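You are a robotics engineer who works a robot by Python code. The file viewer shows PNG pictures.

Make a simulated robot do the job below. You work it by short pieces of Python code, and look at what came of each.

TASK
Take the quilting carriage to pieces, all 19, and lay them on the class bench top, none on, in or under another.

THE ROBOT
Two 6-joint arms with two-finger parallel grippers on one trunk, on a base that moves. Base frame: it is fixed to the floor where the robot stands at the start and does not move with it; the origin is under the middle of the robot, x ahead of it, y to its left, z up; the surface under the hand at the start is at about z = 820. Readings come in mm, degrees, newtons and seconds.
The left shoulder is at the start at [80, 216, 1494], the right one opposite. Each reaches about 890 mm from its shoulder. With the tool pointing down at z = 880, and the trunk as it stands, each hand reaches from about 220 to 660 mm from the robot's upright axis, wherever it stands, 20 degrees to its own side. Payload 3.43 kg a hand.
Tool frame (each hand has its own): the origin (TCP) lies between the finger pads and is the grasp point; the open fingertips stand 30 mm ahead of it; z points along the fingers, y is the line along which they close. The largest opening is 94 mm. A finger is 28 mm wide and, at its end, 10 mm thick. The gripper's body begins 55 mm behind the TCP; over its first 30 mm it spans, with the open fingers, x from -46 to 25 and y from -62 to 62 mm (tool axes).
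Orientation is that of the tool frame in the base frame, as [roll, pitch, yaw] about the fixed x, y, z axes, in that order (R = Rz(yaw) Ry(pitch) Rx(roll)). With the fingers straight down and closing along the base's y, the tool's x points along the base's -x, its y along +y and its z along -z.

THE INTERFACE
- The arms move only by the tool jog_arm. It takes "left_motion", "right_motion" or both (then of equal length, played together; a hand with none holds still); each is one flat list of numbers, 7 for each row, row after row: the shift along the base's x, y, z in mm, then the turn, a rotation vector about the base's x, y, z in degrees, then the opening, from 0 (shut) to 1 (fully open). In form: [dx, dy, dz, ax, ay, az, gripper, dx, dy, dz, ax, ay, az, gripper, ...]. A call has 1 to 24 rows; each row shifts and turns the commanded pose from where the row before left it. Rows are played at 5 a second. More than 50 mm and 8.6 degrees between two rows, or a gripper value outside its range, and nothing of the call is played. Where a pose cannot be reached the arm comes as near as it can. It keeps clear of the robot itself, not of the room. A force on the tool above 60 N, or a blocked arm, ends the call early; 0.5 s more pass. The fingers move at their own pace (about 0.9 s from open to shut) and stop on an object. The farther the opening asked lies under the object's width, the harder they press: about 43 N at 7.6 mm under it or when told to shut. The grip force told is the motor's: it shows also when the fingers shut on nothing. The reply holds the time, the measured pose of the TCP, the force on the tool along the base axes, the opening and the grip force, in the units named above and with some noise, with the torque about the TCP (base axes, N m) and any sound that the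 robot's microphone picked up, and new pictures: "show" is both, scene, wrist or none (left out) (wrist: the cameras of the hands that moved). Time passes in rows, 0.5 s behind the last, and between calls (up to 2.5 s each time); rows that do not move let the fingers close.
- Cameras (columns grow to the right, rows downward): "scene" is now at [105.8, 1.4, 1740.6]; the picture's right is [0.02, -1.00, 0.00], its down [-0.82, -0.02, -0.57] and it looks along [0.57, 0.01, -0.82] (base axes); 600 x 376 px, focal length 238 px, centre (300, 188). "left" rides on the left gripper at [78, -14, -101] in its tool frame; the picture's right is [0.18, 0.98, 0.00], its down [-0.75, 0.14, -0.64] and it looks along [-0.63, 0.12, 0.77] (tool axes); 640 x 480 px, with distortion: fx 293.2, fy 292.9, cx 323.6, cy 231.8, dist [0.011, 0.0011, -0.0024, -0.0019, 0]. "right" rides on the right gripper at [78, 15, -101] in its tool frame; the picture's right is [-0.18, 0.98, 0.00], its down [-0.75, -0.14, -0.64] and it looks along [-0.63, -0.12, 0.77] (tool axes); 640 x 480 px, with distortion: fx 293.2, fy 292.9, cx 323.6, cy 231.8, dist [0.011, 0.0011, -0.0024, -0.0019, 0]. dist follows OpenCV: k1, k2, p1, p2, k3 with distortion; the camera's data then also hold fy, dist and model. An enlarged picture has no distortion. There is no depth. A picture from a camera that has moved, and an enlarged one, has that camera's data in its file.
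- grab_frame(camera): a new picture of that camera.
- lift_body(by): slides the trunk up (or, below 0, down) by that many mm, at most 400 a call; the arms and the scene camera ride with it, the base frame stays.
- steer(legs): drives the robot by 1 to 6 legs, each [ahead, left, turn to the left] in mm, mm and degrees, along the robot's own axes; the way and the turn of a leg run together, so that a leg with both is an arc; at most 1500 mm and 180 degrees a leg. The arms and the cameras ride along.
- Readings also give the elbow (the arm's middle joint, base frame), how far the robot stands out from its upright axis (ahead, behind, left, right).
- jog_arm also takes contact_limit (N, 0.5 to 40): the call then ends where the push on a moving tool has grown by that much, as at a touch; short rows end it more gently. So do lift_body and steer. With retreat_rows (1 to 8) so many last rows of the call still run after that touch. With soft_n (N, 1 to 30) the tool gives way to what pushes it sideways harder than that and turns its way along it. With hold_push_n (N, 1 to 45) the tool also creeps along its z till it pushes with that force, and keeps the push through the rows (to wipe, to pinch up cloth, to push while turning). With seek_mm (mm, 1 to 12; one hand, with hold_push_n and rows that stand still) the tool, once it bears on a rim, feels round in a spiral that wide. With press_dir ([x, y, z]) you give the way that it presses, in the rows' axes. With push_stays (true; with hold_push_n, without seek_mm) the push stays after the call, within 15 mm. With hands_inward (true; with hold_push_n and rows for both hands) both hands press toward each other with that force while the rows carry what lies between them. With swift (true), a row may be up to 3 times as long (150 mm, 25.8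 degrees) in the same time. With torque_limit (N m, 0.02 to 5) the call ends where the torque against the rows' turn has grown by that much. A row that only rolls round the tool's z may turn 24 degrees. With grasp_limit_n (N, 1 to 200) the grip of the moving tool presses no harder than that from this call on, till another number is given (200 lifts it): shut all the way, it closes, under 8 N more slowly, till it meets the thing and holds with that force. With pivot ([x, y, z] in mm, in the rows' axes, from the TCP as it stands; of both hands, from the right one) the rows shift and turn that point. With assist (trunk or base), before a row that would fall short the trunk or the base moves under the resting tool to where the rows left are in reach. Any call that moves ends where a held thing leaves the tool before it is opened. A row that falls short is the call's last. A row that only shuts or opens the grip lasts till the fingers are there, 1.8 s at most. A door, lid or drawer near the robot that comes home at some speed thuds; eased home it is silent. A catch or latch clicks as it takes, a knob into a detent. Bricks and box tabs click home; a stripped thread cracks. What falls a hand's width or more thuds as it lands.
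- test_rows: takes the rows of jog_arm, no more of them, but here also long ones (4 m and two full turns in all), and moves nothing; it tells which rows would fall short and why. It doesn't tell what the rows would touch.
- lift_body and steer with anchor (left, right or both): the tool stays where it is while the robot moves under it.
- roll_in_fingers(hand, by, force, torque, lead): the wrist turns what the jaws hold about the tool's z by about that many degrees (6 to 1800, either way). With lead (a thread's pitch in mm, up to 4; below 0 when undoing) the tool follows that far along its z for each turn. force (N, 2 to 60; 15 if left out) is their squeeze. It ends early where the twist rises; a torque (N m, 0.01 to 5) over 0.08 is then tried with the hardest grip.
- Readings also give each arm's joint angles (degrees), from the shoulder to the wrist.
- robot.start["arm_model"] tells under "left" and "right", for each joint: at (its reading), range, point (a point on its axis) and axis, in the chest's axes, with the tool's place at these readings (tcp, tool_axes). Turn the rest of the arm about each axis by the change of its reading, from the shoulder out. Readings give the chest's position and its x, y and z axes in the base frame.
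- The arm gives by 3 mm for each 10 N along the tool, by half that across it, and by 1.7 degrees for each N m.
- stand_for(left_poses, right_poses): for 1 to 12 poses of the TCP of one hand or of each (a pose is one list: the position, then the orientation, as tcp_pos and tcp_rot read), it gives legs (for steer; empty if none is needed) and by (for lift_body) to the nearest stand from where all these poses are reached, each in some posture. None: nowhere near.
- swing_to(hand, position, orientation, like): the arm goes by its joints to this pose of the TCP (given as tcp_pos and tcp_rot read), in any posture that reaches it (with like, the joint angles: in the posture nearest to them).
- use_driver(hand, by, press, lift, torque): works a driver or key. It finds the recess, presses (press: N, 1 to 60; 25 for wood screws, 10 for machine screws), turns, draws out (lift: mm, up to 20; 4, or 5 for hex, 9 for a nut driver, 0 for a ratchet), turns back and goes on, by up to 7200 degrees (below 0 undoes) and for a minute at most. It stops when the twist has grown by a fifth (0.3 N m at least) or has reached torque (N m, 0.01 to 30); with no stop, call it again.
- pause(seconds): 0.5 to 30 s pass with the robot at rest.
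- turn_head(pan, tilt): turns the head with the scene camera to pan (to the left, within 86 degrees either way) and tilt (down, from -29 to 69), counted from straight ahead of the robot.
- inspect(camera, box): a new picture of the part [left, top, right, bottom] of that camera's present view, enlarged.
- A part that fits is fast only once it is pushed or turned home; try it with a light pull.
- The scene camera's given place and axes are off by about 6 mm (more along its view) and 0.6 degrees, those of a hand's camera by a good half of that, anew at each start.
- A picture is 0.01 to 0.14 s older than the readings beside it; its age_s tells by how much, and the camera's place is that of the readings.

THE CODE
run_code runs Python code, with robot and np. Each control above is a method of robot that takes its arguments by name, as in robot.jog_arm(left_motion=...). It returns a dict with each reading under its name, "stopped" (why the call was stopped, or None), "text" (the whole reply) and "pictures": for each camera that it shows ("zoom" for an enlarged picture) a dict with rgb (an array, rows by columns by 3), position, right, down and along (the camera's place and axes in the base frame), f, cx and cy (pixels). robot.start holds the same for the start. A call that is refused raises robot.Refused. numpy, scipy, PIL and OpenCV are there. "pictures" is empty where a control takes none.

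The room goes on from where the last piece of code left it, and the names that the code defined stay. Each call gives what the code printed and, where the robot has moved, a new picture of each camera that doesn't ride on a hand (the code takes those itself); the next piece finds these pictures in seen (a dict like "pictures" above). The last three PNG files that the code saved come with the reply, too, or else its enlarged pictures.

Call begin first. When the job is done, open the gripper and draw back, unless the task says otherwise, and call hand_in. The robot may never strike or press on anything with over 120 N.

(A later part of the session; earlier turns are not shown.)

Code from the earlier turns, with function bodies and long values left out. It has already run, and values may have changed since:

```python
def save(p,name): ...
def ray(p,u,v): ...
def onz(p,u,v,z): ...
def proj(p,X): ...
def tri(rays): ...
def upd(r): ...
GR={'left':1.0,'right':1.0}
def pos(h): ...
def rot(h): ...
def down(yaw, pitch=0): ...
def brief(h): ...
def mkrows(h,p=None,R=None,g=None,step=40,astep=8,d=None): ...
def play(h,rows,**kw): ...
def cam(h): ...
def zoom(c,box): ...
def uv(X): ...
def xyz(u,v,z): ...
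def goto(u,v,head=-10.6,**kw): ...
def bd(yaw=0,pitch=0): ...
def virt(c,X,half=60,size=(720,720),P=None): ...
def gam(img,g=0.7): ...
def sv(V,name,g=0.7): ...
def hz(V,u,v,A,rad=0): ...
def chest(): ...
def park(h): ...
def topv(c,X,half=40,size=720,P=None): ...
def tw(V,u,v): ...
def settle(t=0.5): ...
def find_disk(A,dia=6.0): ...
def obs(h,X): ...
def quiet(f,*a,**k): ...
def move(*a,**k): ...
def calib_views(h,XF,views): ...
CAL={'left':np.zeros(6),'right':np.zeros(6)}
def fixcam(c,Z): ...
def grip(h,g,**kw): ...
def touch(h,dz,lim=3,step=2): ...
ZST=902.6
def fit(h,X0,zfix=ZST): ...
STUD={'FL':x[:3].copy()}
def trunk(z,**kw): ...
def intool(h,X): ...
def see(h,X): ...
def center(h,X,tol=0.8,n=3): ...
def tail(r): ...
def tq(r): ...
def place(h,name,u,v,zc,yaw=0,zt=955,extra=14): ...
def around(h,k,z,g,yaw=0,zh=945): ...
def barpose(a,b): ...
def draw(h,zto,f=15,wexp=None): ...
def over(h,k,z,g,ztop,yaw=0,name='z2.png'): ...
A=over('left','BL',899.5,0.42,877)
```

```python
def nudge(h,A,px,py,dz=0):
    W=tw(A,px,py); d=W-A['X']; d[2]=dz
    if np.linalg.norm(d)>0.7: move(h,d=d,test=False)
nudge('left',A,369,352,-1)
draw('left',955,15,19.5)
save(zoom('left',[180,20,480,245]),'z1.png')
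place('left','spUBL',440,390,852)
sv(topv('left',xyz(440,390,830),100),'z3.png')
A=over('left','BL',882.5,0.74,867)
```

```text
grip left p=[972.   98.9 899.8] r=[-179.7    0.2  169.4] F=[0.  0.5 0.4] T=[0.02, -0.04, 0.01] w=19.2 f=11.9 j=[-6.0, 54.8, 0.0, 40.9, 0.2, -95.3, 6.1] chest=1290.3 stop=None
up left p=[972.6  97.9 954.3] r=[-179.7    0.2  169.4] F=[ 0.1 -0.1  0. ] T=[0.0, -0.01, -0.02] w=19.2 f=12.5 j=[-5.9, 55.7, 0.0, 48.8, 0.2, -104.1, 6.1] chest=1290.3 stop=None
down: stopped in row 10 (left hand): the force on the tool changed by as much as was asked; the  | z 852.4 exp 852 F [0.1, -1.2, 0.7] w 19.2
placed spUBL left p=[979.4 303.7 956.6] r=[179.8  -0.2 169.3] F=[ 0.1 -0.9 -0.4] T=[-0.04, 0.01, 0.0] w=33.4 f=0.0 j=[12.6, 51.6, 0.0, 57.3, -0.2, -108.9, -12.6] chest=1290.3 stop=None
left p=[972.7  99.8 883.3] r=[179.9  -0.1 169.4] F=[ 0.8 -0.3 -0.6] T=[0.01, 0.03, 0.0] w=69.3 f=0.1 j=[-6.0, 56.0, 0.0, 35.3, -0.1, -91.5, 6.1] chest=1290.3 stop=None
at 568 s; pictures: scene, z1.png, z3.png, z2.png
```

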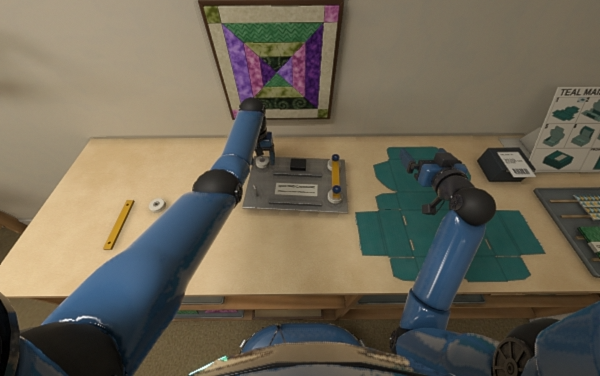

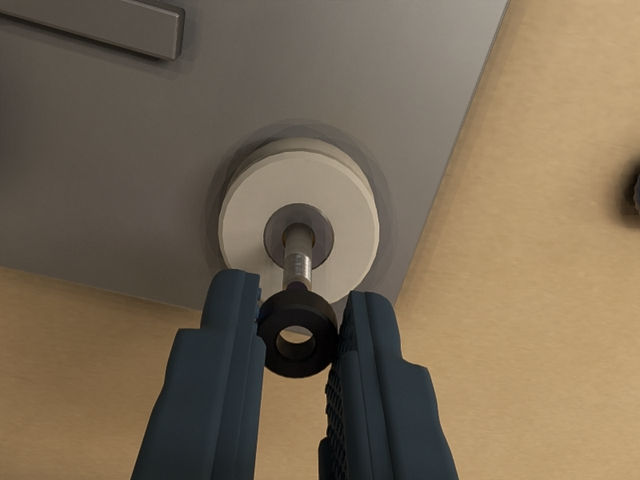

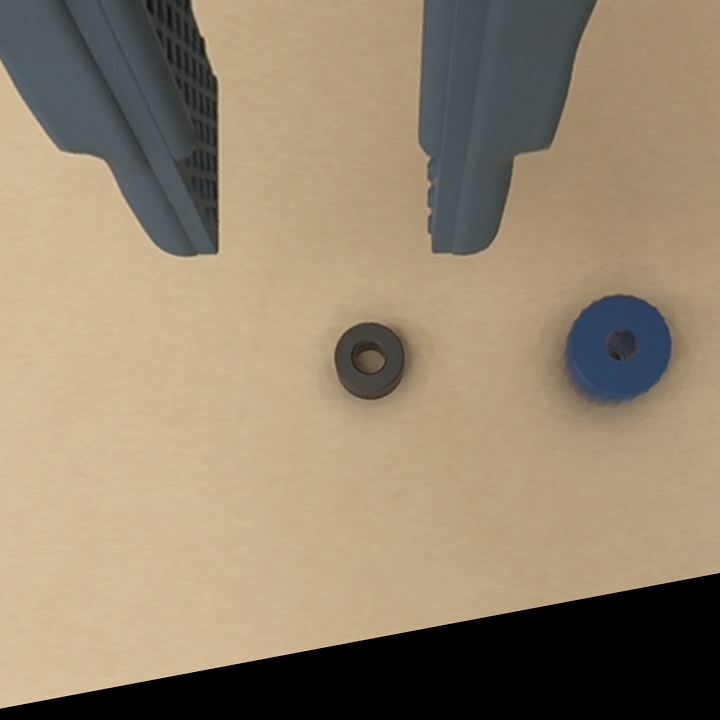

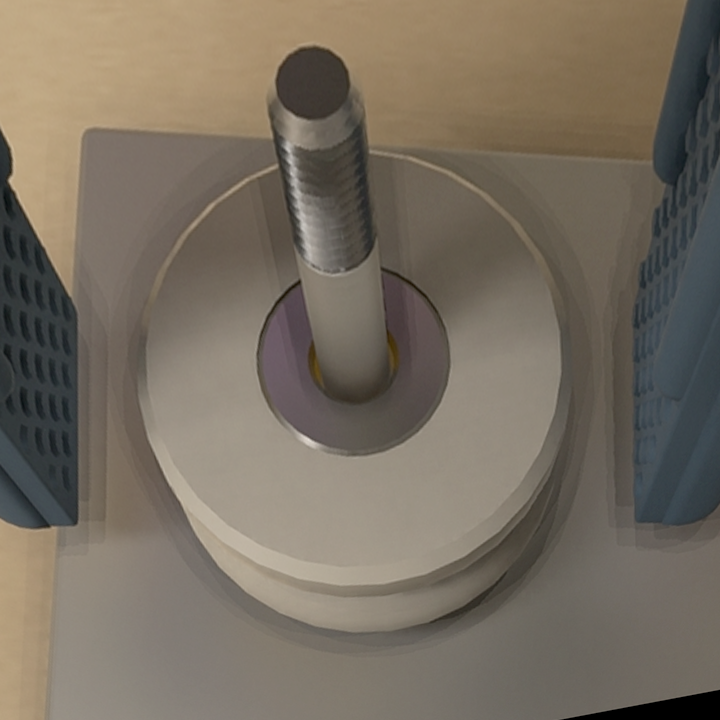

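```python
draw('left',955,15,49)
save(zoom('left',[180,20,480,245]),'z1.png')
place('left','wheelBL',390,545,853)
sv(topv('left',xyz(390,545,838),100),'z3.png')
A=over('left','BL',871,0.42,849)
```

```text
grip left p=[972.7  99.4 883.6] r=[-179.9   -0.3  169.2] F=[-1.3 -2.8  0.5] T=[-0.04, 0.0, 0.01] w=49.1 f=12.8 j=[-5.9, 56.4, 0.0, 34.6, 0.2, -91.3, 6.0] chest=1290.3 stop=None
up left p=[973.8 101.1 954.5] r=[-180.    -0.3  169.2] F=[-0.4 -0.2 -0.7] T=[-0.02, 0.02, 0.01] w=49.1 f=12.9 j=[-5.8, 56.8, 0.0, 46.6, 0.1, -103.6, 5.9] chest=1290.3 stop=None
down: stopped in row 10 (left hand): the force on the tool changed by as much as was asked; the  | z 853.2 exp 853 F [-1.0, -0.2, 0.1] w 49.1
placed wheelBL left p=[959.5 466.  955.3] r=[179.8  -0.1 169.4] F=[ 0.1 -0.2  1.1] T=[0.01, -0.04, -0.04] w=63.1 f=0.1 j=[27.6, 52.9, 0.0, 54.5, -0.2, -107.4, -27.6] chest=1288.8 stop=None
left p=[972.9  96.6 871.8] r=[-180.    -0.1  169.3] F=[0.6 0.5 0.1] T=[0.02, -0.01, 0.02] w=39.7 f=0.0 j=[-6.2, 56.5, 0.0, 32.3, 0.0, -88.9, 6.3] chest=1288.8 stop=None
at 593 s; pictures: scene, z1.png, z3.png, z2.png
```

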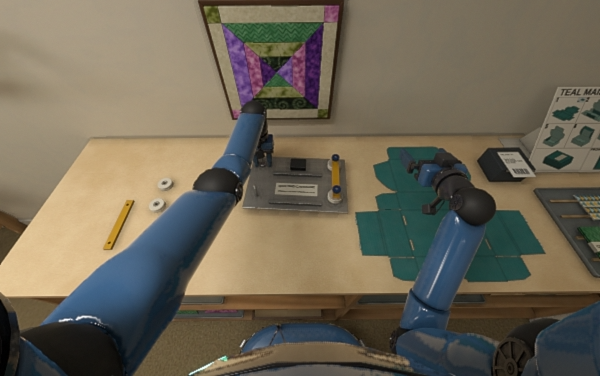

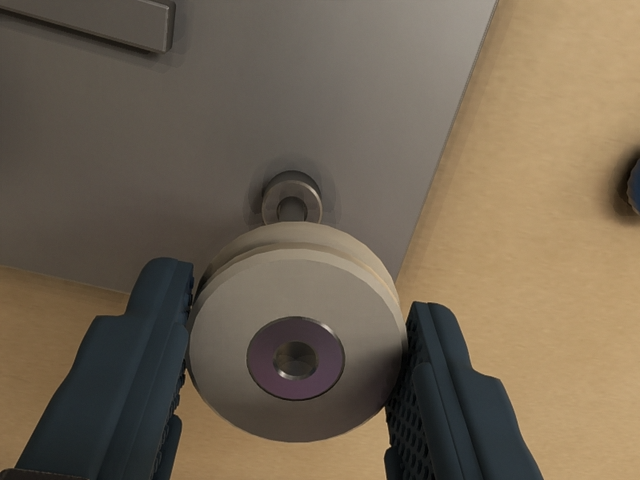

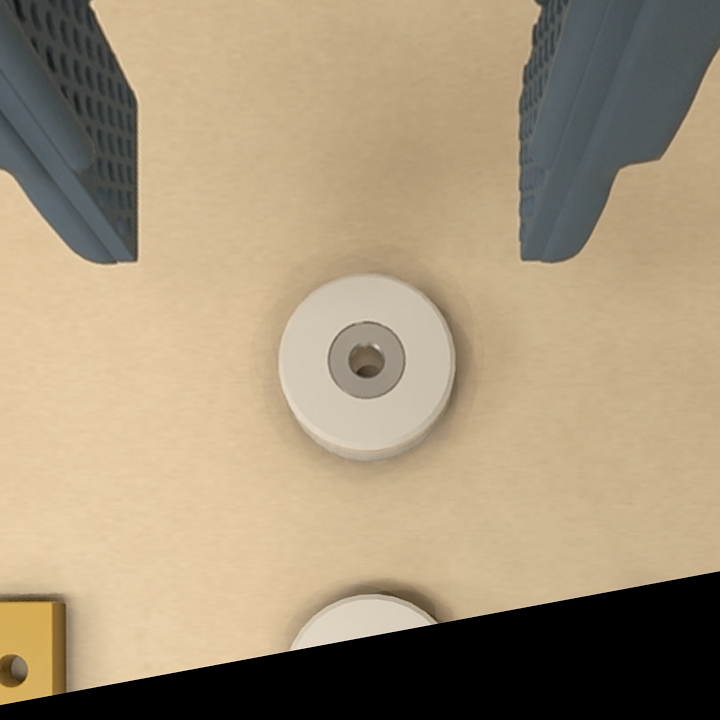

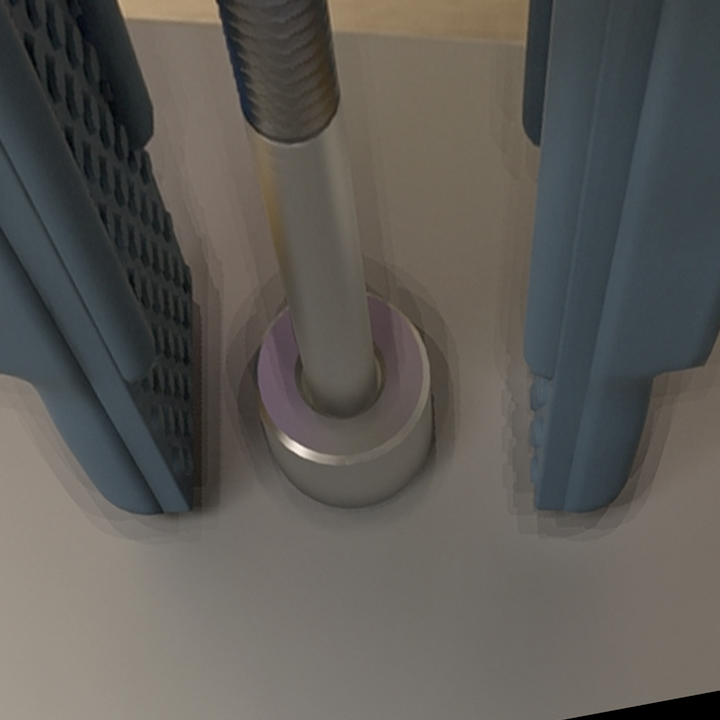

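```python
nudge('left',A,344,372,-0.5)
draw('left',955,15,19.5)
save(zoom('left',[180,20,480,245]),'z1.png')
place('left','spLBL',425,460,853)
sv(topv('left',xyz(425,460,830),120),'z2.png')
```

```text
grip left p=[973.   99.3 870.7] r=[179.9   0.1 169.5] F=[-1.3  0.   1.8] T=[-0.01, 0.02, 0.02] w=19.1 f=12.5 j=[-6.1, 55.5, 0.0, 34.2, -0.1, -89.6, 6.2] chest=1288.8 stop=None
up left p=[971.3  99.2 954.6] r=[179.9   0.1 169.5] F=[ 0.  -0.2 -0.7] T=[0.04, 0.0, -0.01] w=19.1 f=12.9 j=[-6.0, 55.8, 0.0, 48.7, -0.1, -104.3, 6.2] chest=1288.8 stop=None
down: stopped in row 10 (left hand): the force on the tool changed by as much as was asked; the  | z 852.9 exp 853 F [0.4, 0.3, -0.4] w 19.1
placed spLBL left p=[980.7 378.4 955.3] r=[180.    0.3 169.4] F=[-0.1 -1.1  0.6] T=[0.0, 0.02, 0.04] w=32.8 f=0.0 j=[19.4, 52.9, 0.0, 54.4, 0.0, -107.1, -19.2] chest=1290.3 stop=None
at 611 s; pictures: scene, z1.png, z2.png
```

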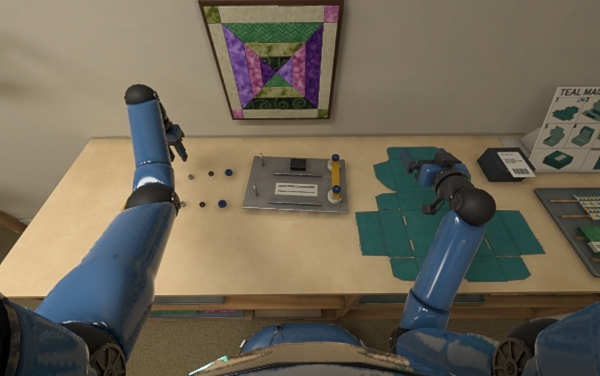

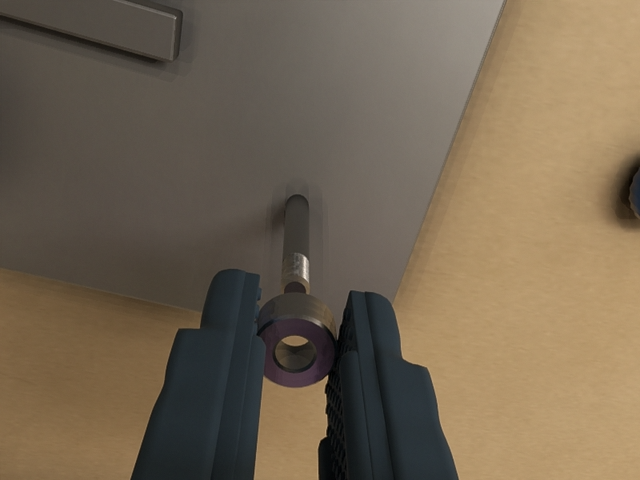

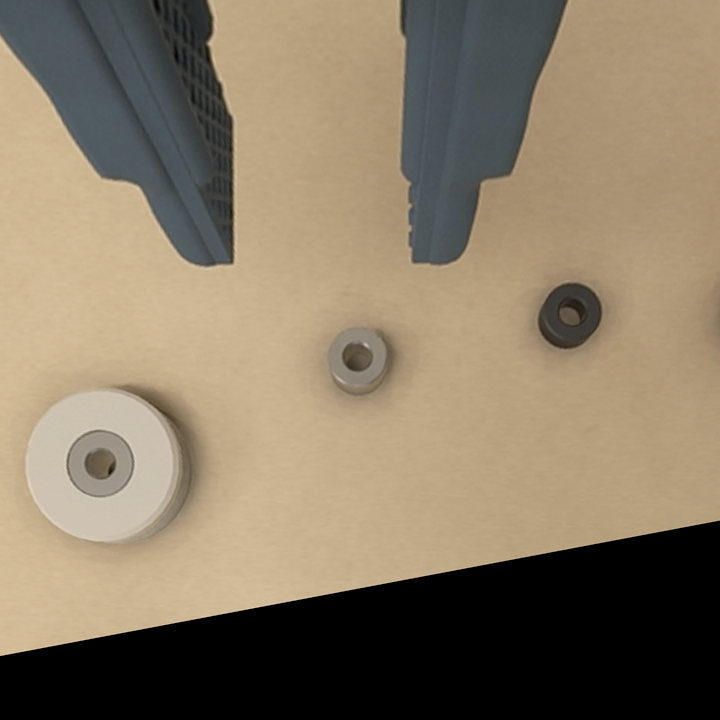

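```python
trunk(1450)
move('left',p=xyz(380,400,chest()-300),R=bd(0,-40),g=1)
park('left'); print(brief('left'))
move('right',p=xyz(300,-200,1080),R=bd(0,-35)); print(brief('right'))
move('right',p=xyz(300,-85,965),R=bd(0,0)); print(brief('right'))
o,t=see('right',xyz(310,-81,ZST)); sv(o['A'],'z1.png'); print(uv(o['W'])); save(cam('right'),'r.png')
```

```text
trunk None 1447.5 [ 981.2  377.5 1113.4] [ 713.4 -335.4 1223.5]
left p=[ 837.6  315.4 1221.3] r=[179.8  70.2 168.9] F=[ 0.  -1.  -0.5] T=[-0.01, 0.0, 0.01] w=93.7 f=0.0 j=[24.0, 1.7, 0.0, 134.3, 24.1, -69.3, -17.6] chest=1447.6 stop=None
right p=[ 736.1 -250.  1080.6] r=[-180.    35.1  169.2] F=[ 0.1 -0.5 -0.2] T=[0.0, 0.01, 0.0] w=94.2 f=0.0 j=[3.7, 5.6, 0.0, 120.3, 2.1, -90.8, -2.9] chest=1447.8 stop=None
right p=[ 754.3 -141.1  962.5] r=[179.8  -0.3 169.5] F=[ 0.  -0.6  0.4] T=[-0.02, 0.03, -0.02] w=94.2 f=0.0 j=[-10.6, 20.0, 0.0, 85.3, 0.2, -105.5, 10.3] chest=1448.4 stop=None
stud [ 767.  -128.5  902.6] dia 5.95 in tool [-10.5  14.7  59.7]
[308.7 -72.9]
at 620 s; pictures: scene, z1.png, r.png
```

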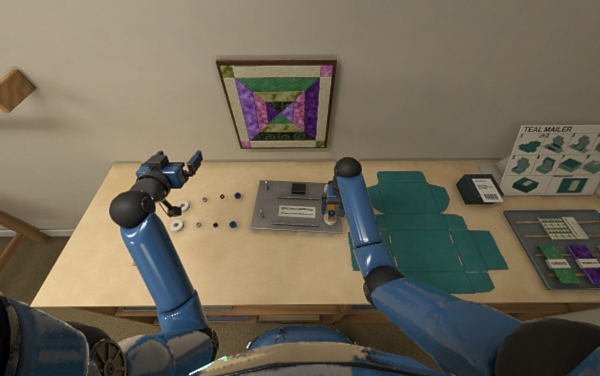

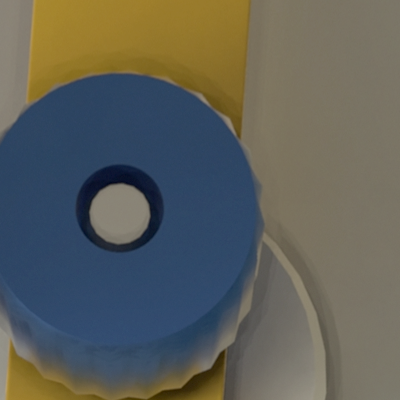

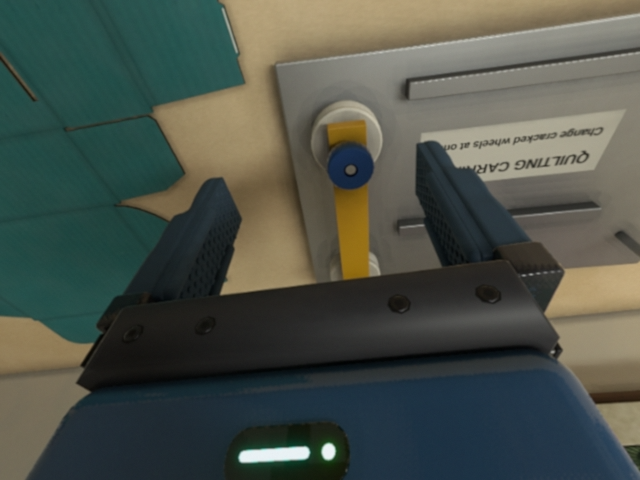

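```python
XR=o['W'].copy()
calib_views('right',XR,[(0,0,0,0,952),(0,0,40,15,990),(-45,0,0,0,952),(-90,0,0,0,952),(-90,0,30,-15,985),(-135,0,10,0,952),(-70,0,50,0,950),(0,-20,30,0,952),(45,0,0,0,952),(90,0,0,0,952),(90,0,30,15,985),(140,0,0,0,952),(140,0,40,0,960),(70,0,0,0,990),(0,0,0,0,952)])
x=fit('right',XR); CAL['right']=x[3:9].copy(); STUD['FR']=x[:3].copy(); print(uv(STUD['FR']),np.linalg.norm(STUD['FR']-STUD['FL']))
```

```text
0 0 0 0 952 [ 767.2 -127.   902.6] 5.92
0 0 40 15 990 [ 767.9 -128.1  902.6] 5.96
-45 0 0 0 952 [ 766.4 -126.6  902.6] 5.93
-90 0 0 0 952 [ 766.3 -124.9  902.6] 5.92
-90 0 30 -15 985 [ 766.9 -125.9  902.6] 5.96
-135 0 10 0 952 [ 767.6 -124.7  902.6] 5.94
-70 0 50 0 950 [ 765.6 -124.5  902.6] 5.9
0 -20 30 0 952 [ 767.  -128.1  902.6] 5.9
45 0 0 0 952 [ 768.  -126.3  902.6] 5.95
90 0 0 0 952 [ 768.8 -126.6  902.6] 5.98
90 0 30 15 985 [ 769.7 -128.   902.6] 5.92
140 0 0 0 952 [ 768.4 -125.4  902.6] 6.07
140 0 40 0 960 [ 768.4 -125.3  902.6] 6.05
70 0 0 0 990 [ 768.2 -127.   902.6] 5.95
0 0 0 0 952 [ 768.  -128.1  902.6] 5.98
X [ 767.7 -126.1  902.6] dt [0.96, 0.04, -0.18] dr [-0.02, 0.15, -0.09]
res [0.3 0.9 0.1 0.7 0.6 0.4 1.2 0.7 1.1 0.1 1.4 0.5 0.6 0.5 1. ]
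[309.  -70.5] 269.18417907892996
at 652 s; pictures: scene, 735_zoom.png, 740_zoom.png, 745_zoom.png
```

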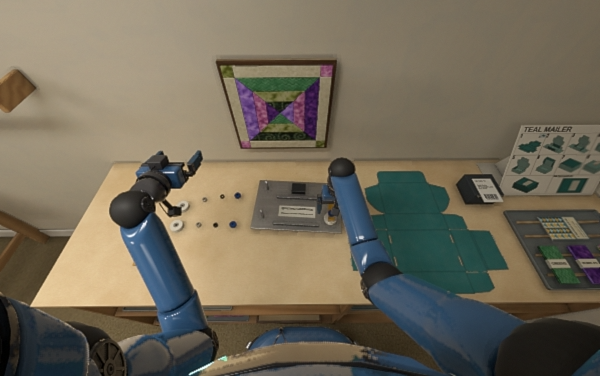

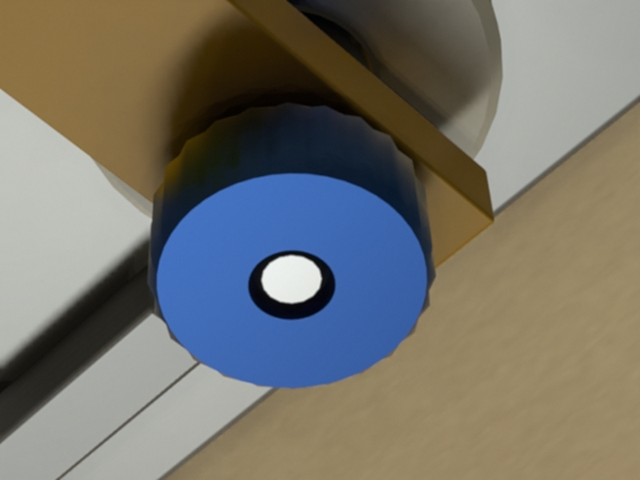

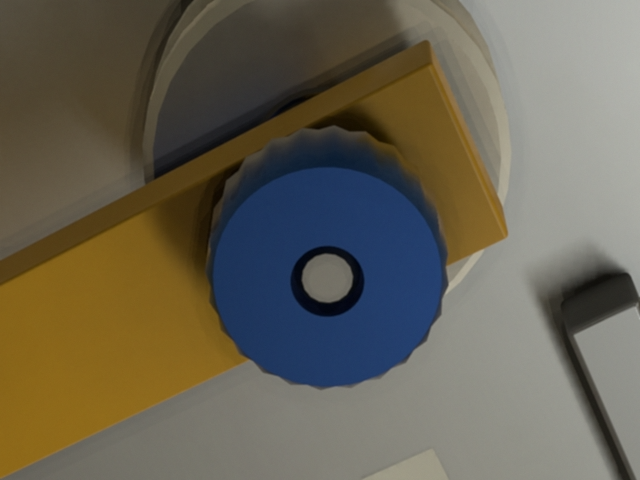

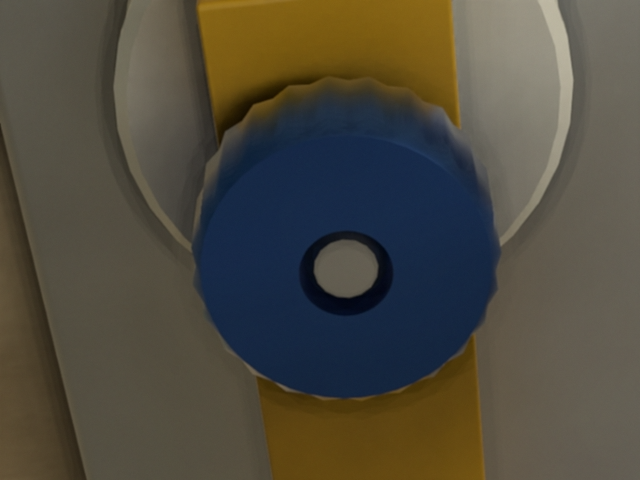

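```python
grip('right',0)
move('right',p=[*STUD['FR'][:2],942],R=bd(0,0))
touch('right',18); zt=pos('right')[2]
move('right',d=[0,0,15]); grip('right',0.45)
assert abs(zt-933.6)<3
o=around('right','FR',920.5+(zt-933.6)*0.5,0.45)
r=upd(robot.roll_in_fingers(hand='right',by=-1800,force=20,torque=0.8,lead=-1.25)); print(tail(r)); print(brief('right'))
save(zoom('right',[220,80,440,245]),'z1.png')
```

```text
STOPPED stopped in row 6 (right hand): the force on the tool changed by as much as was asked; the commanded pose now lies on the row's line, as far along as the tool got
  > stopped in row 6 (right hand): the force on the tool changed by as much as was asked; the commanded pose now lies on the row's line, as far along as the tool got
touch right p=[ 768.2 -126.8  935. ] r=[179.9   0.1 169.5] F=[-1.   0.3  1.6] T=[-0.03, 0.04, -0.01] w=0.3 f=26.6 j=[-12.4, 21.8, 0.0, 77.5, 0.2, -99.2, 12.1] chest=1449.3 stop=stopped in row 6 (right hand): the force on the tool changed by as much as was asked; the commanded pose now lies on the row's line, as far along as the tool got
stud [ 767.4 -126.5  902.6] dia 5.97 in tool [-0.7  0.2 42.2]
stud [ 768.1 -126.3  902.6] dia 6.03 in tool [-0.7  1.1 18.5]
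stud [ 767.2 -126.6  902.6] dia 5.98 in tool [ 1.1 -2.1 18.7]
stud [ 769.7 -125.5  902.6] dia 6.03 in tool [-2.7  1.6 19.4]
right p=[ 768.9 -126.1  921.7] r=[179.9   0.1 169.5] F=[-0.1 -0.4 -1.3] T=[-0.03, -0.02, -0.01] w=42.3 f=0.1 j=[-12.4, 21.8, 0.0, 75.0, 0.2, -96.7, 12.1] chest=1449.3 stop=None
fingers rolled: -1060.0; strokes: 7
right p=[ 767.9 -126.6  924.3] r=[179.4   0.5 -31.4] F=[ 0.5 -0.5 -0.2] T=[0.01, 0.0, -0.01] w=43.1 f=0.1 j=[-12.4, 22.1, 0.0, 75.2, -0.2, -97.9, -146.8] chest=1449.3 stop=None
at 737 s; pictures: scene, z1.png
```

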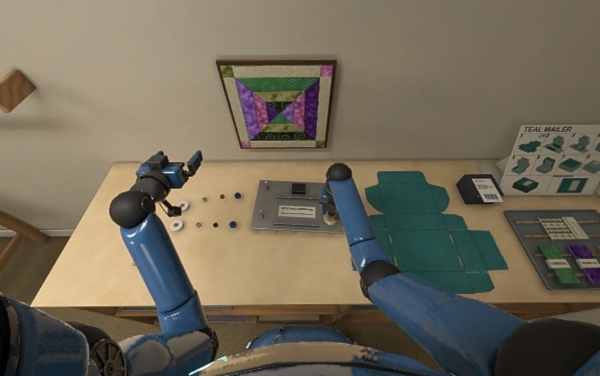

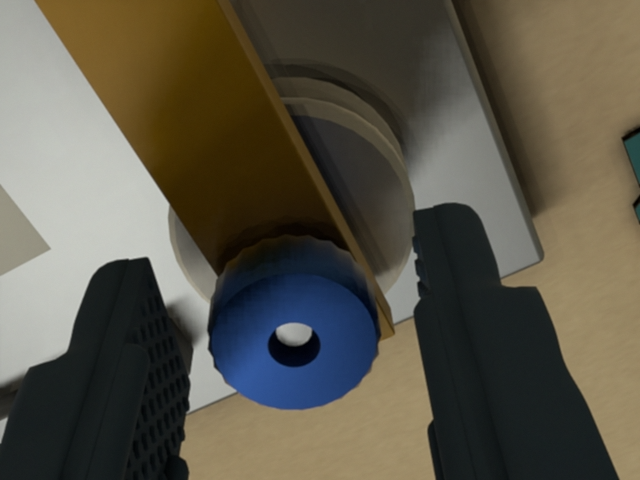

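```python
r=upd(robot.roll_in_fingers(hand='right',by=-1800,force=20,torque=0.8,lead=-1.25)); print(tail(r)); print(brief('right'))
save(zoom('right',[220,80,440,245]),'z1.png')
```

```text
fingers rolled: -540.0; strokes: 4; stopped: it has come off its thread and is still held
right p=[ 769.  -127.   932.1] r=[179.2   0.2 -31.8] F=[-0.2  0.4  0.7] T=[-0.03, 0.04, -0.01] w=27.5 f=20.9 j=[-12.6, 22.1, 0.0, 76.4, -0.6, -99.1, -146.6] chest=1449.3 stop=it has come off its thread and is still held
at 778 s; pictures: scene, z1.png
```

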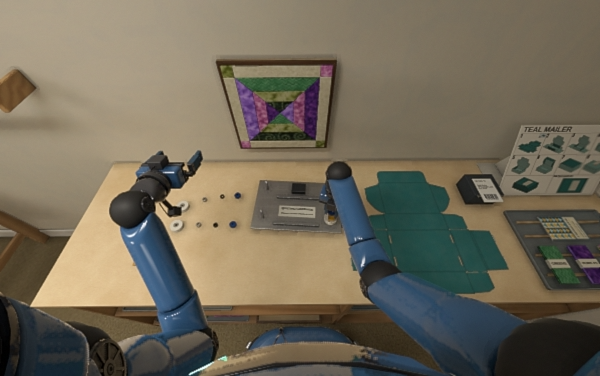

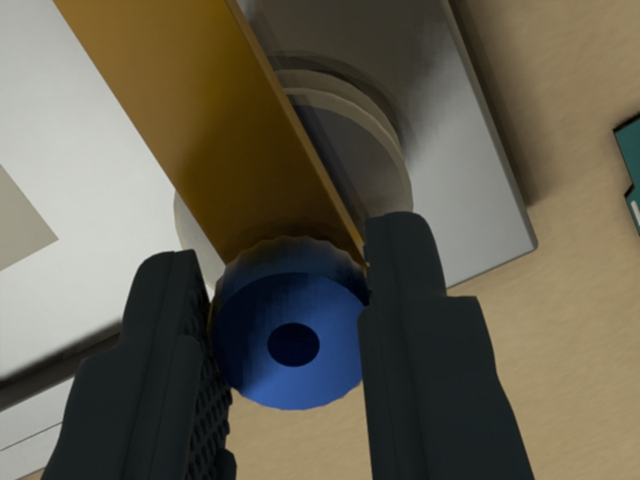

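```python
def nutup(h):
    GR[h]=0.0
    r=move(h,d=[0,0,25],step=4,contact_limit=8,grasp_limit_n=20); print(brief(h))
    assert not r['stopped']
    move(h,R=bd(75,0)); move(h,R=bd(0,0)); print(brief(h))
nutup('right')
save(zoom('right',[200,40,460,245]),'z1.png')
move('right',p=xyz(115,-70,957),R=bd(0,0),step=25); settle()
save(cam('right'),'r.png')
place('right','nutFR',115,-70,854.5)
sv(topv('right',xyz(115,-70,830),100),'z2.png')
```

```text
right p=[ 770.1 -127.4  956.8] r=[179.2   0.2 -31.8] F=[0.1 0.  0. ] T=[-0.03, 0.0, 0.01] w=27.5 f=20.9 j=[-12.5, 22.6, 0.0, 80.1, -0.6, -103.3, -146.7] chest=1449.3 stop=None
right p=[ 768.8 -125.6  957.1] r=[-179.9    0.1  169.6] F=[-0.3  0.5  0. ] T=[0.01, -0.01, -0.01] w=27.5 f=21.3 j=[-12.4, 22.0, 0.0, 81.1, -0.1, -103.0, 12.0] chest=1449.3 stop=None
down: stopped in row 8 (right hand): the force on the tool changed by as much as was asked; the  | z 853.9 exp 854.5 F [0.1, 1.2, 0.3] w 27.5
placed nutFR right p=[578.5 -88.4 953.5] r=[-179.8    0.1  169.2] F=[-0.1  0.9  0.4] T=[0.03, 0.0, 0.0] w=41.5 f=0.1 j=[-20.8, -7.2, 0.0, 117.4, 0.0, -110.2, 20.8] chest=1448.0 stop=None
at 795 s; pictures: scene, z1.png, r.png, z2.png
```

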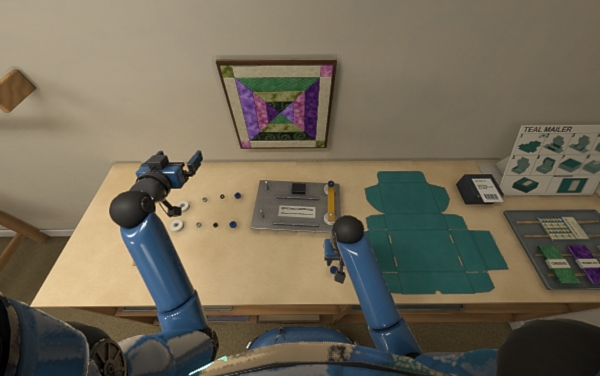

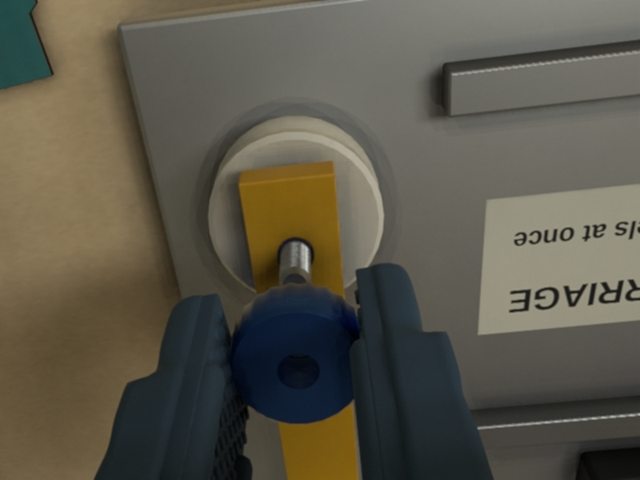

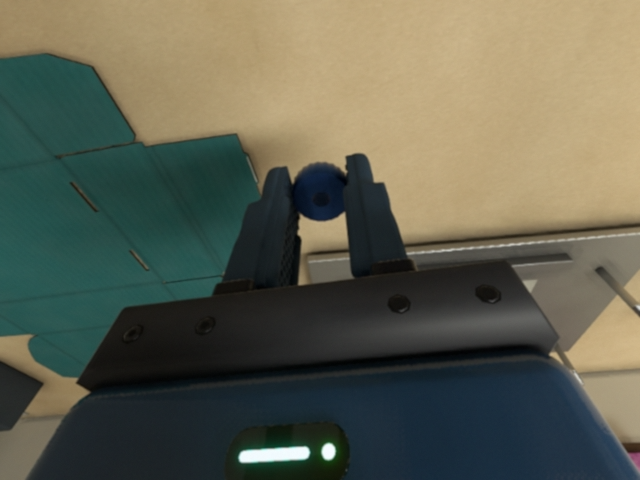

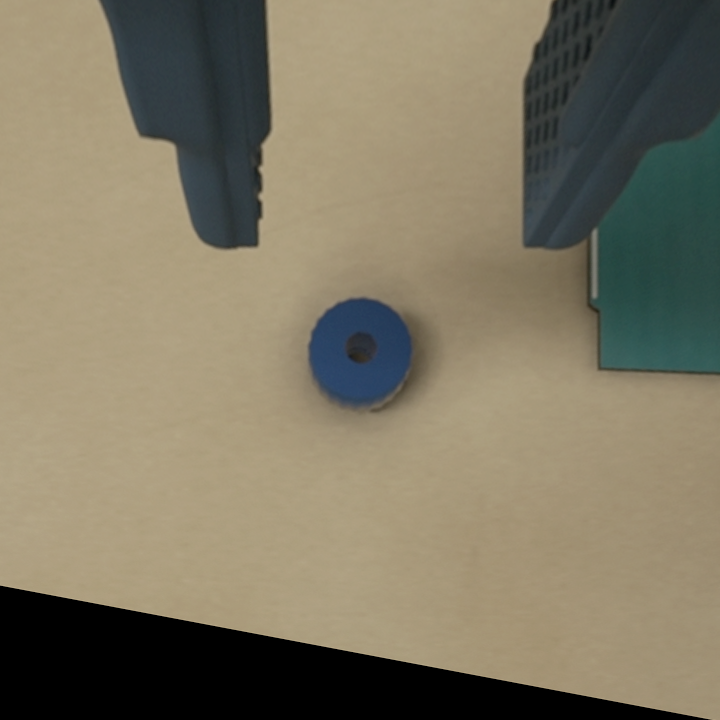

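```python
STUD['FR'][:2]=[768.0,-126.2]
STUD['BR']=STUD['FR']+STUD['BL']-STUD['FL']; print(STUD['BR'],uv(STUD['BR']))
def far_in(g):
    move('right',p=xyz(410,-80,957),R=bd(0,0),g=g,step=30)
    trunk(1315,anchor='right')
far_in(0.45)
move('right',p=[*STUD['BR'][:2],955],R=bd(0,0),step=20)
o,t=see('right',STUD['BR']); STUD['BR']=o['W'].copy(); sv(o['A'],'z2.png')
o=around('right','BR',921,0.45); STUD['BR']=(STUD['BR']+o['W'])/2
r=upd(robot.roll_in_fingers(hand='right',by=-1800,force=20,torque=0.8,lead=-1.25)); print(tail(r)); print(brief('right'))
save(zoom('right',[220,80,440,245]),'z1.png')
```

```text
[ 903.5 -161.4  902.6] [448.9 -80.2]
trunk None 1317.5 [ 838.   314.9 1087.6] [ 865.5 -156.5  957.2]
stud [ 902.9 -160.4  902.6] dia 5.93 in tool [-0.1 -0.3 50.3]
stud [ 904.  -161.4  902.6] dia 5.99 in tool [-1.8 -1.1 42.9]
stud [ 903.6 -162.   902.6] dia 5.98 in tool [-0.2  1.3 18.5]
stud [ 903.8 -159.9  902.6] dia 5.94 in tool [ 1.5  2.  18.6]
stud [ 904.  -161.   902.6] dia 5.98 in tool [-3.1 -0.6 19.6]
right p=[ 906.1 -160.8  920.1] r=[-179.8    0.1  169.5] F=[ 0.2  0.2 -0.3] T=[0.02, 0.01, 0.0] w=42.3 f=0.0 j=[-8.9, 51.0, 0.0, 47.1, -0.2, -97.9, 8.6] chest=1317.5 stop=None
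fingers rolled: -880.0; strokes: 6
right p=[ 903.6 -162.8  923.9] r=[-179.9    0.3  -30.8] F=[ 0.7  0.6 -0.7] T=[-0.02, -0.05, 0.01] w=43.5 f=0.1 j=[-8.7, 50.9, 0.0, 48.0, 0.2, -99.0, -151.3] chest=1317.5 stop=None
at 870 s; pictures: scene, z2.png, z1.png
```

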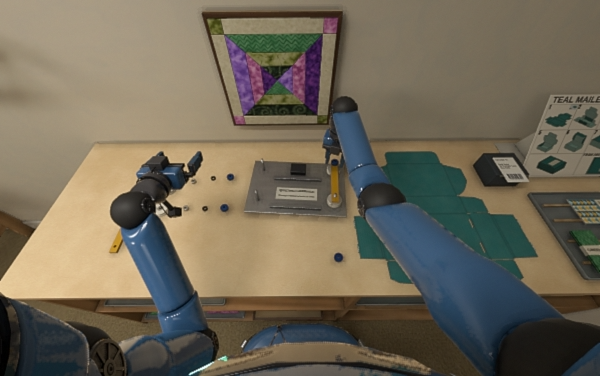

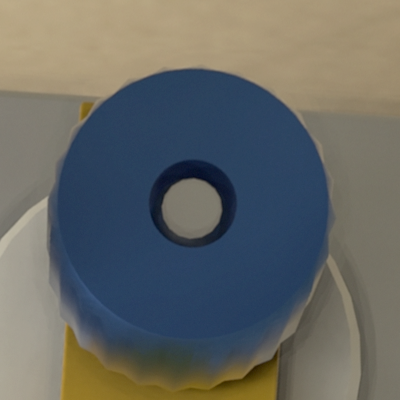

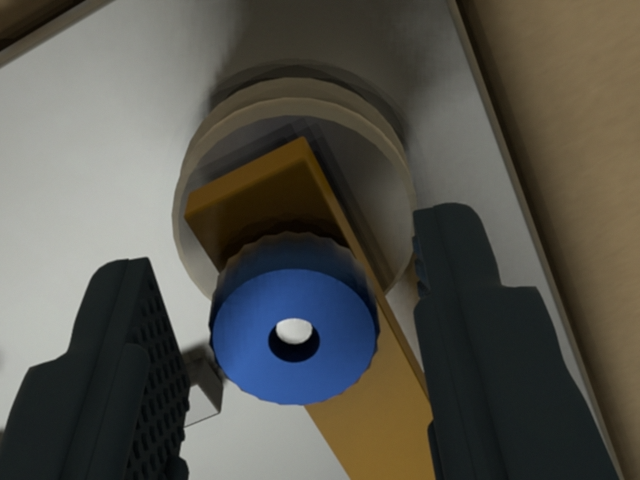

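```python
r=upd(robot.roll_in_fingers(hand='right',by=-1800,force=20,torque=0.8,lead=-1.25)); print(tail(r)); print(brief('right'))
save(zoom('right',[220,80,440,245]),'z1.png')
```

```text
fingers rolled: -720.0; strokes: 5; stopped: it has come off its thread and is still held
right p=[ 903.4 -162.7  934.2] r=[179.7  -0.3 -31. ] F=[ 1.  -0.6 -0.7] T=[-0.07, -0.07, 0.02] w=27.4 f=16.7 j=[-8.9, 50.6, 0.0, 50.1, -0.4, -100.7, -150.9] chest=1317.5 stop=it has come off its thread and is still held
at 924 s; pictures: scene, z1.png
```

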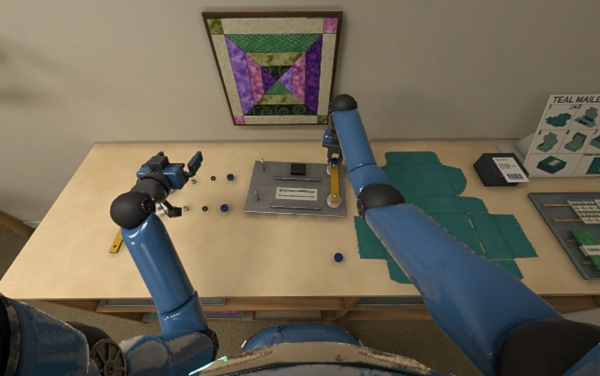

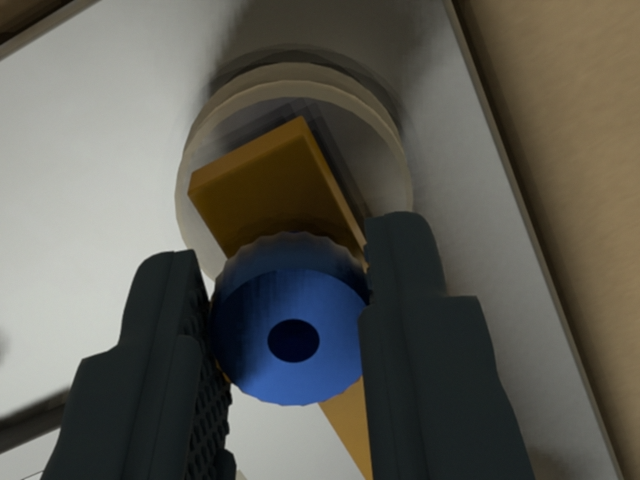

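```python
nutup('right')
def far_out():
    move('right',p=xyz(410,-75,960),R=bd(0,0),step=20)
    trunk(1440,anchor='right')
far_out(); print(brief('right'))
place('right','nutBR',195,-70,855.5)
sv(topv('right',xyz(195,-70,830),100),'z1.png')
m,yb=barpose('FR','BR'); print(m,yb)
move('right',p=[m[0],m[1],955],R=bd(yb,0),g=0.45,step=30)
trunk(1410,anchor='right')
move('right',p=[m[0],m[1],930],R=bd(yb,0),step=15)
r=move('right',p=[m[0],m[1],909],R=bd(yb,0),step=5,contact_limit=5)
settle(); A=topv('right',[*pos('right')[:2],887],40); sv(A,'z2.png'); print(brief('right'))
```

```text
right p=[ 903.7 -160.5  958.5] r=[179.7  -0.2 -31. ] F=[0.5 0.2 0.5] T=[-0.03, 0.01, 0.01] w=27.4 f=17.0 j=[-9.0, 51.4, 0.0, 52.8, -0.4, -104.3, -150.8] chest=1317.5 stop=None
right p=[ 903.6 -161.7  956.1] r=[179.7   0.1 169.4] F=[-0.6  0.4  0.3] T=[-0.01, -0.02, 0.0] w=27.4 f=17.3 j=[-8.6, 51.0, 0.0, 53.5, 0.3, -104.4, 8.5] chest=1317.5 stop=None
trunk None 1440.0 [ 837.6  315.1 1207.7] [ 865.4 -149.4  962.8]
right p=[ 865.4 -149.4  962.8] r=[-179.8   -0.4  169.5] F=[ 0.1 -0.7 -0.1] T=[0.0, 0.0, 0.04] w=27.4 f=17.2 j=[-9.9, 41.4, 0.0, 50.7, -0.2, -92.5, 9.6] chest=1440.0 stop=None
down: stopped in row 8 (right hand): the force on the tool changed by as much as was asked; the  | z 855.4 exp 855.5 F [0.5, 0.5, 0.2] w 27.4
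placed nutBR right p=[ 652.8 -105.2  954.9] r=[-179.9    0.2  169.2] F=[ 0.   0.3 -0.9] T=[-0.01, 0.01, 0.01] w=41.4 f=0.2 j=[-16.2, 4.3, 0.0, 106.5, -0.2, -110.6, 16.2] chest=1439.9 stop=None
[ 835.7 -143.5  902.6] -3.695566681357308
trunk None 1411.2 [ 837.   315.2 1180.5] [ 837.5 -142.8  954.2]
right p=[ 836.  -142.7  907.5] r=[179.8  -0.3 165.7] F=[ 0.2  0.5 -0.5] T=[-0.04, -0.01, 0.0] w=42.5 f=0.0 j=[-10.4, 34.9, 0.0, 57.8, 0.2, -93.0, 14.0] chest=1411.2 stop=None
at 950 s; pictures: scene, z1.png, z2.png
```

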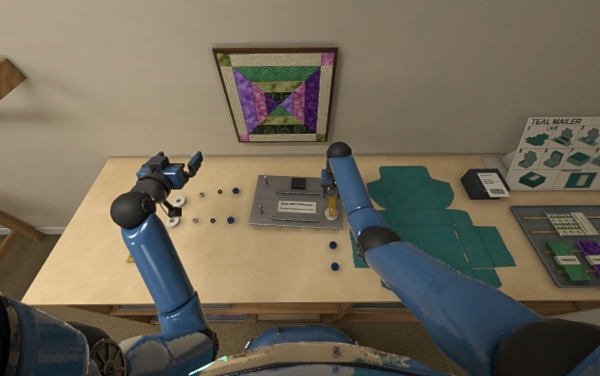

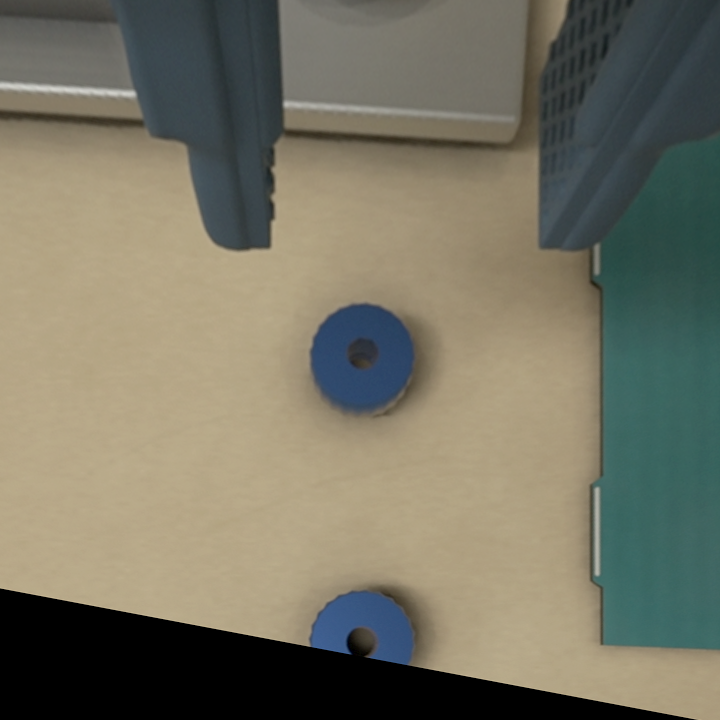

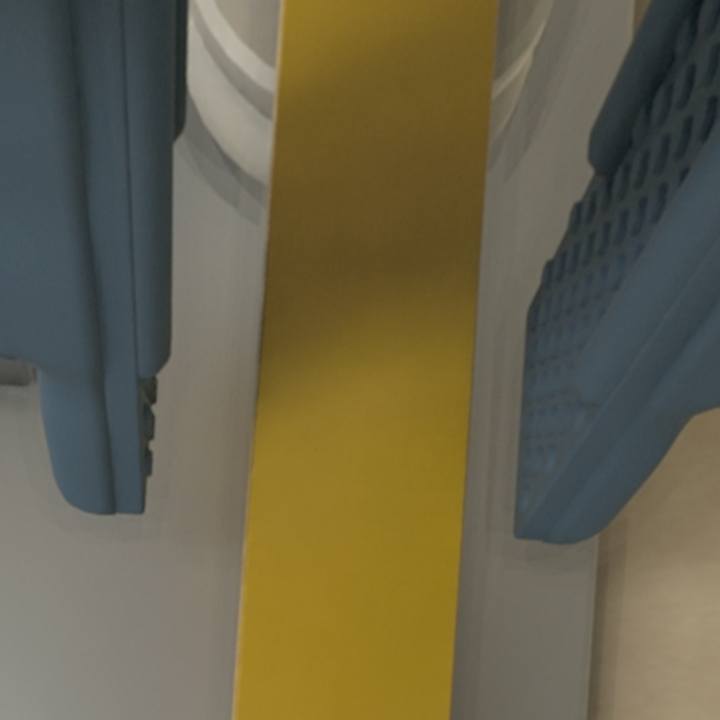

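```python
move('left',p=xyz(190,640,chest()-230),R=bd(45,-70)); print(brief('left'))
nudge('right',A,367,360,1.5)
draw('right',957,25,23.5)
save(cam('right'),'r.png'); save(zoom('scene',[290,150,370,230]),'z2.png')
print(robot.test_rows(right_motion=[*map(float,xyz(145,250,957)-pos('right')),0,0,0,0])['text'])
```

```text
left p=[ 779.5  594.  1181. ] r=[-179.6   70.  -145.1] F=[-0.2 -0.5 -0.6] T=[-0.02, 0.03, 0.01] w=93.7 f=0.0 j=[48.7, 6.4, 0.0, 128.3, 3.5, -64.8, -2.5] chest=1411.2 stop=None
grip right p=[ 835.8 -142.9  909.9] r=[179.9  -0.4 165.5] F=[-0.4  0.1  0.7] T=[0.01, 0.0, -0.06] w=23.3 f=24.8 j=[-10.3, 34.8, 0.0, 58.1, 0.1, -93.3, 13.9] chest=1411.2 stop=None
up right p=[ 837.  -144.7  955.4] r=[179.9  -0.4 165.6] F=[-0.4  0.  -0.6] T=[-0.06, 0.0, -0.02] w=23.3 f=24.9 j=[-10.2, 35.0, 0.0, 66.2, 0.2, -101.5, 13.8] chest=1411.2 stop=None
every row is in reach
at 958 s; pictures: scene, r.png, z2.png
```

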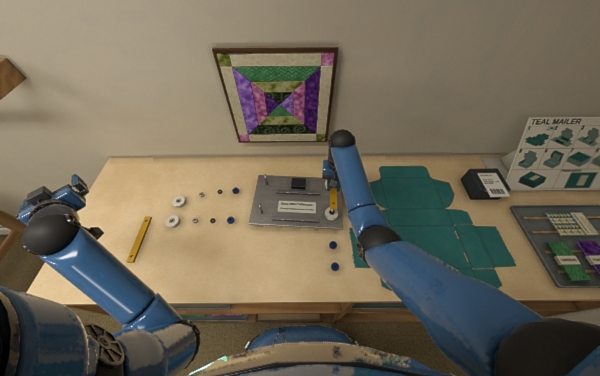

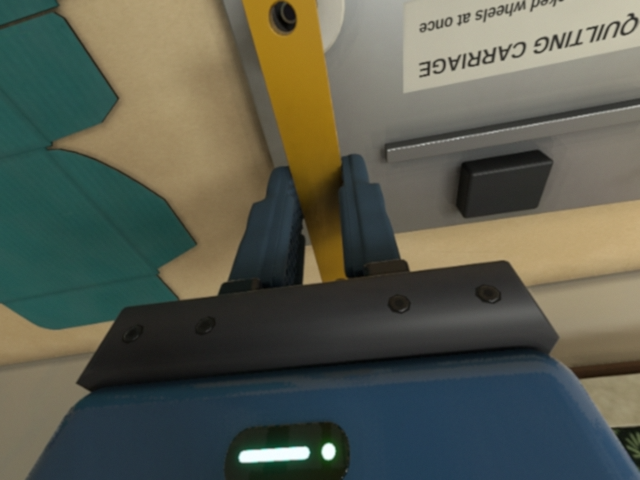

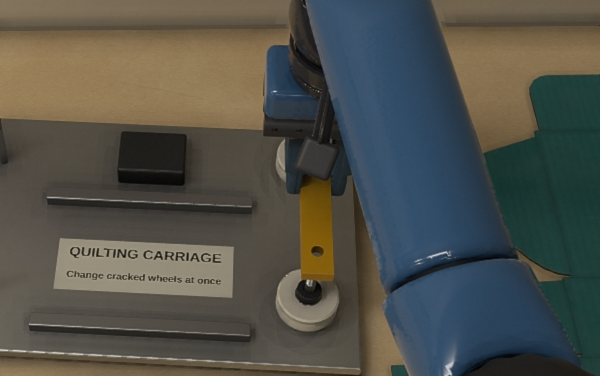

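```python
place('right','barR',150,250,853,zt=958)
sv(topv('right',xyz(150,250,830),130),'z1.png')
move('right',p=xyz(250,50,957),R=bd(0,0),g=0.42)
trunk(1440,anchor='right')
A=over('right','FR',900,0.42,877)
```

```text
down: stopped in row 10 (right hand): the force on the tool changed by as much as was asked; the | z 851.8 exp 853 F [0.3, 0.4, 0.4] w 23.3
placed barR right p=[670.7 218.2 957. ] r=[-179.8    0.2  169.6] F=[ 0.5  0.2 -0.6] T=[0.0, 0.03, 0.03] w=37.4 f=0.1 j=[-53.4, 30.1, 0.0, 74.8, -0.3, -104.9, 53.0] chest=1411.2 stop=None
trunk None 1439.8 [ 780.7  594.3 1209.3] [732.5   5.9 957.5]
right p=[ 767.  -125.9  902.4] r=[-179.9    0.1  169.8] F=[ 0.7  0.2 -0.2] T=[0.02, 0.0, -0.03] w=39.3 f=0.1 j=[-12.4, 21.6, 0.0, 73.4, 0.0, -94.8, 11.9] chest=1439.7 stop=None
at 976 s; pictures: scene, z1.png, z2.png
```

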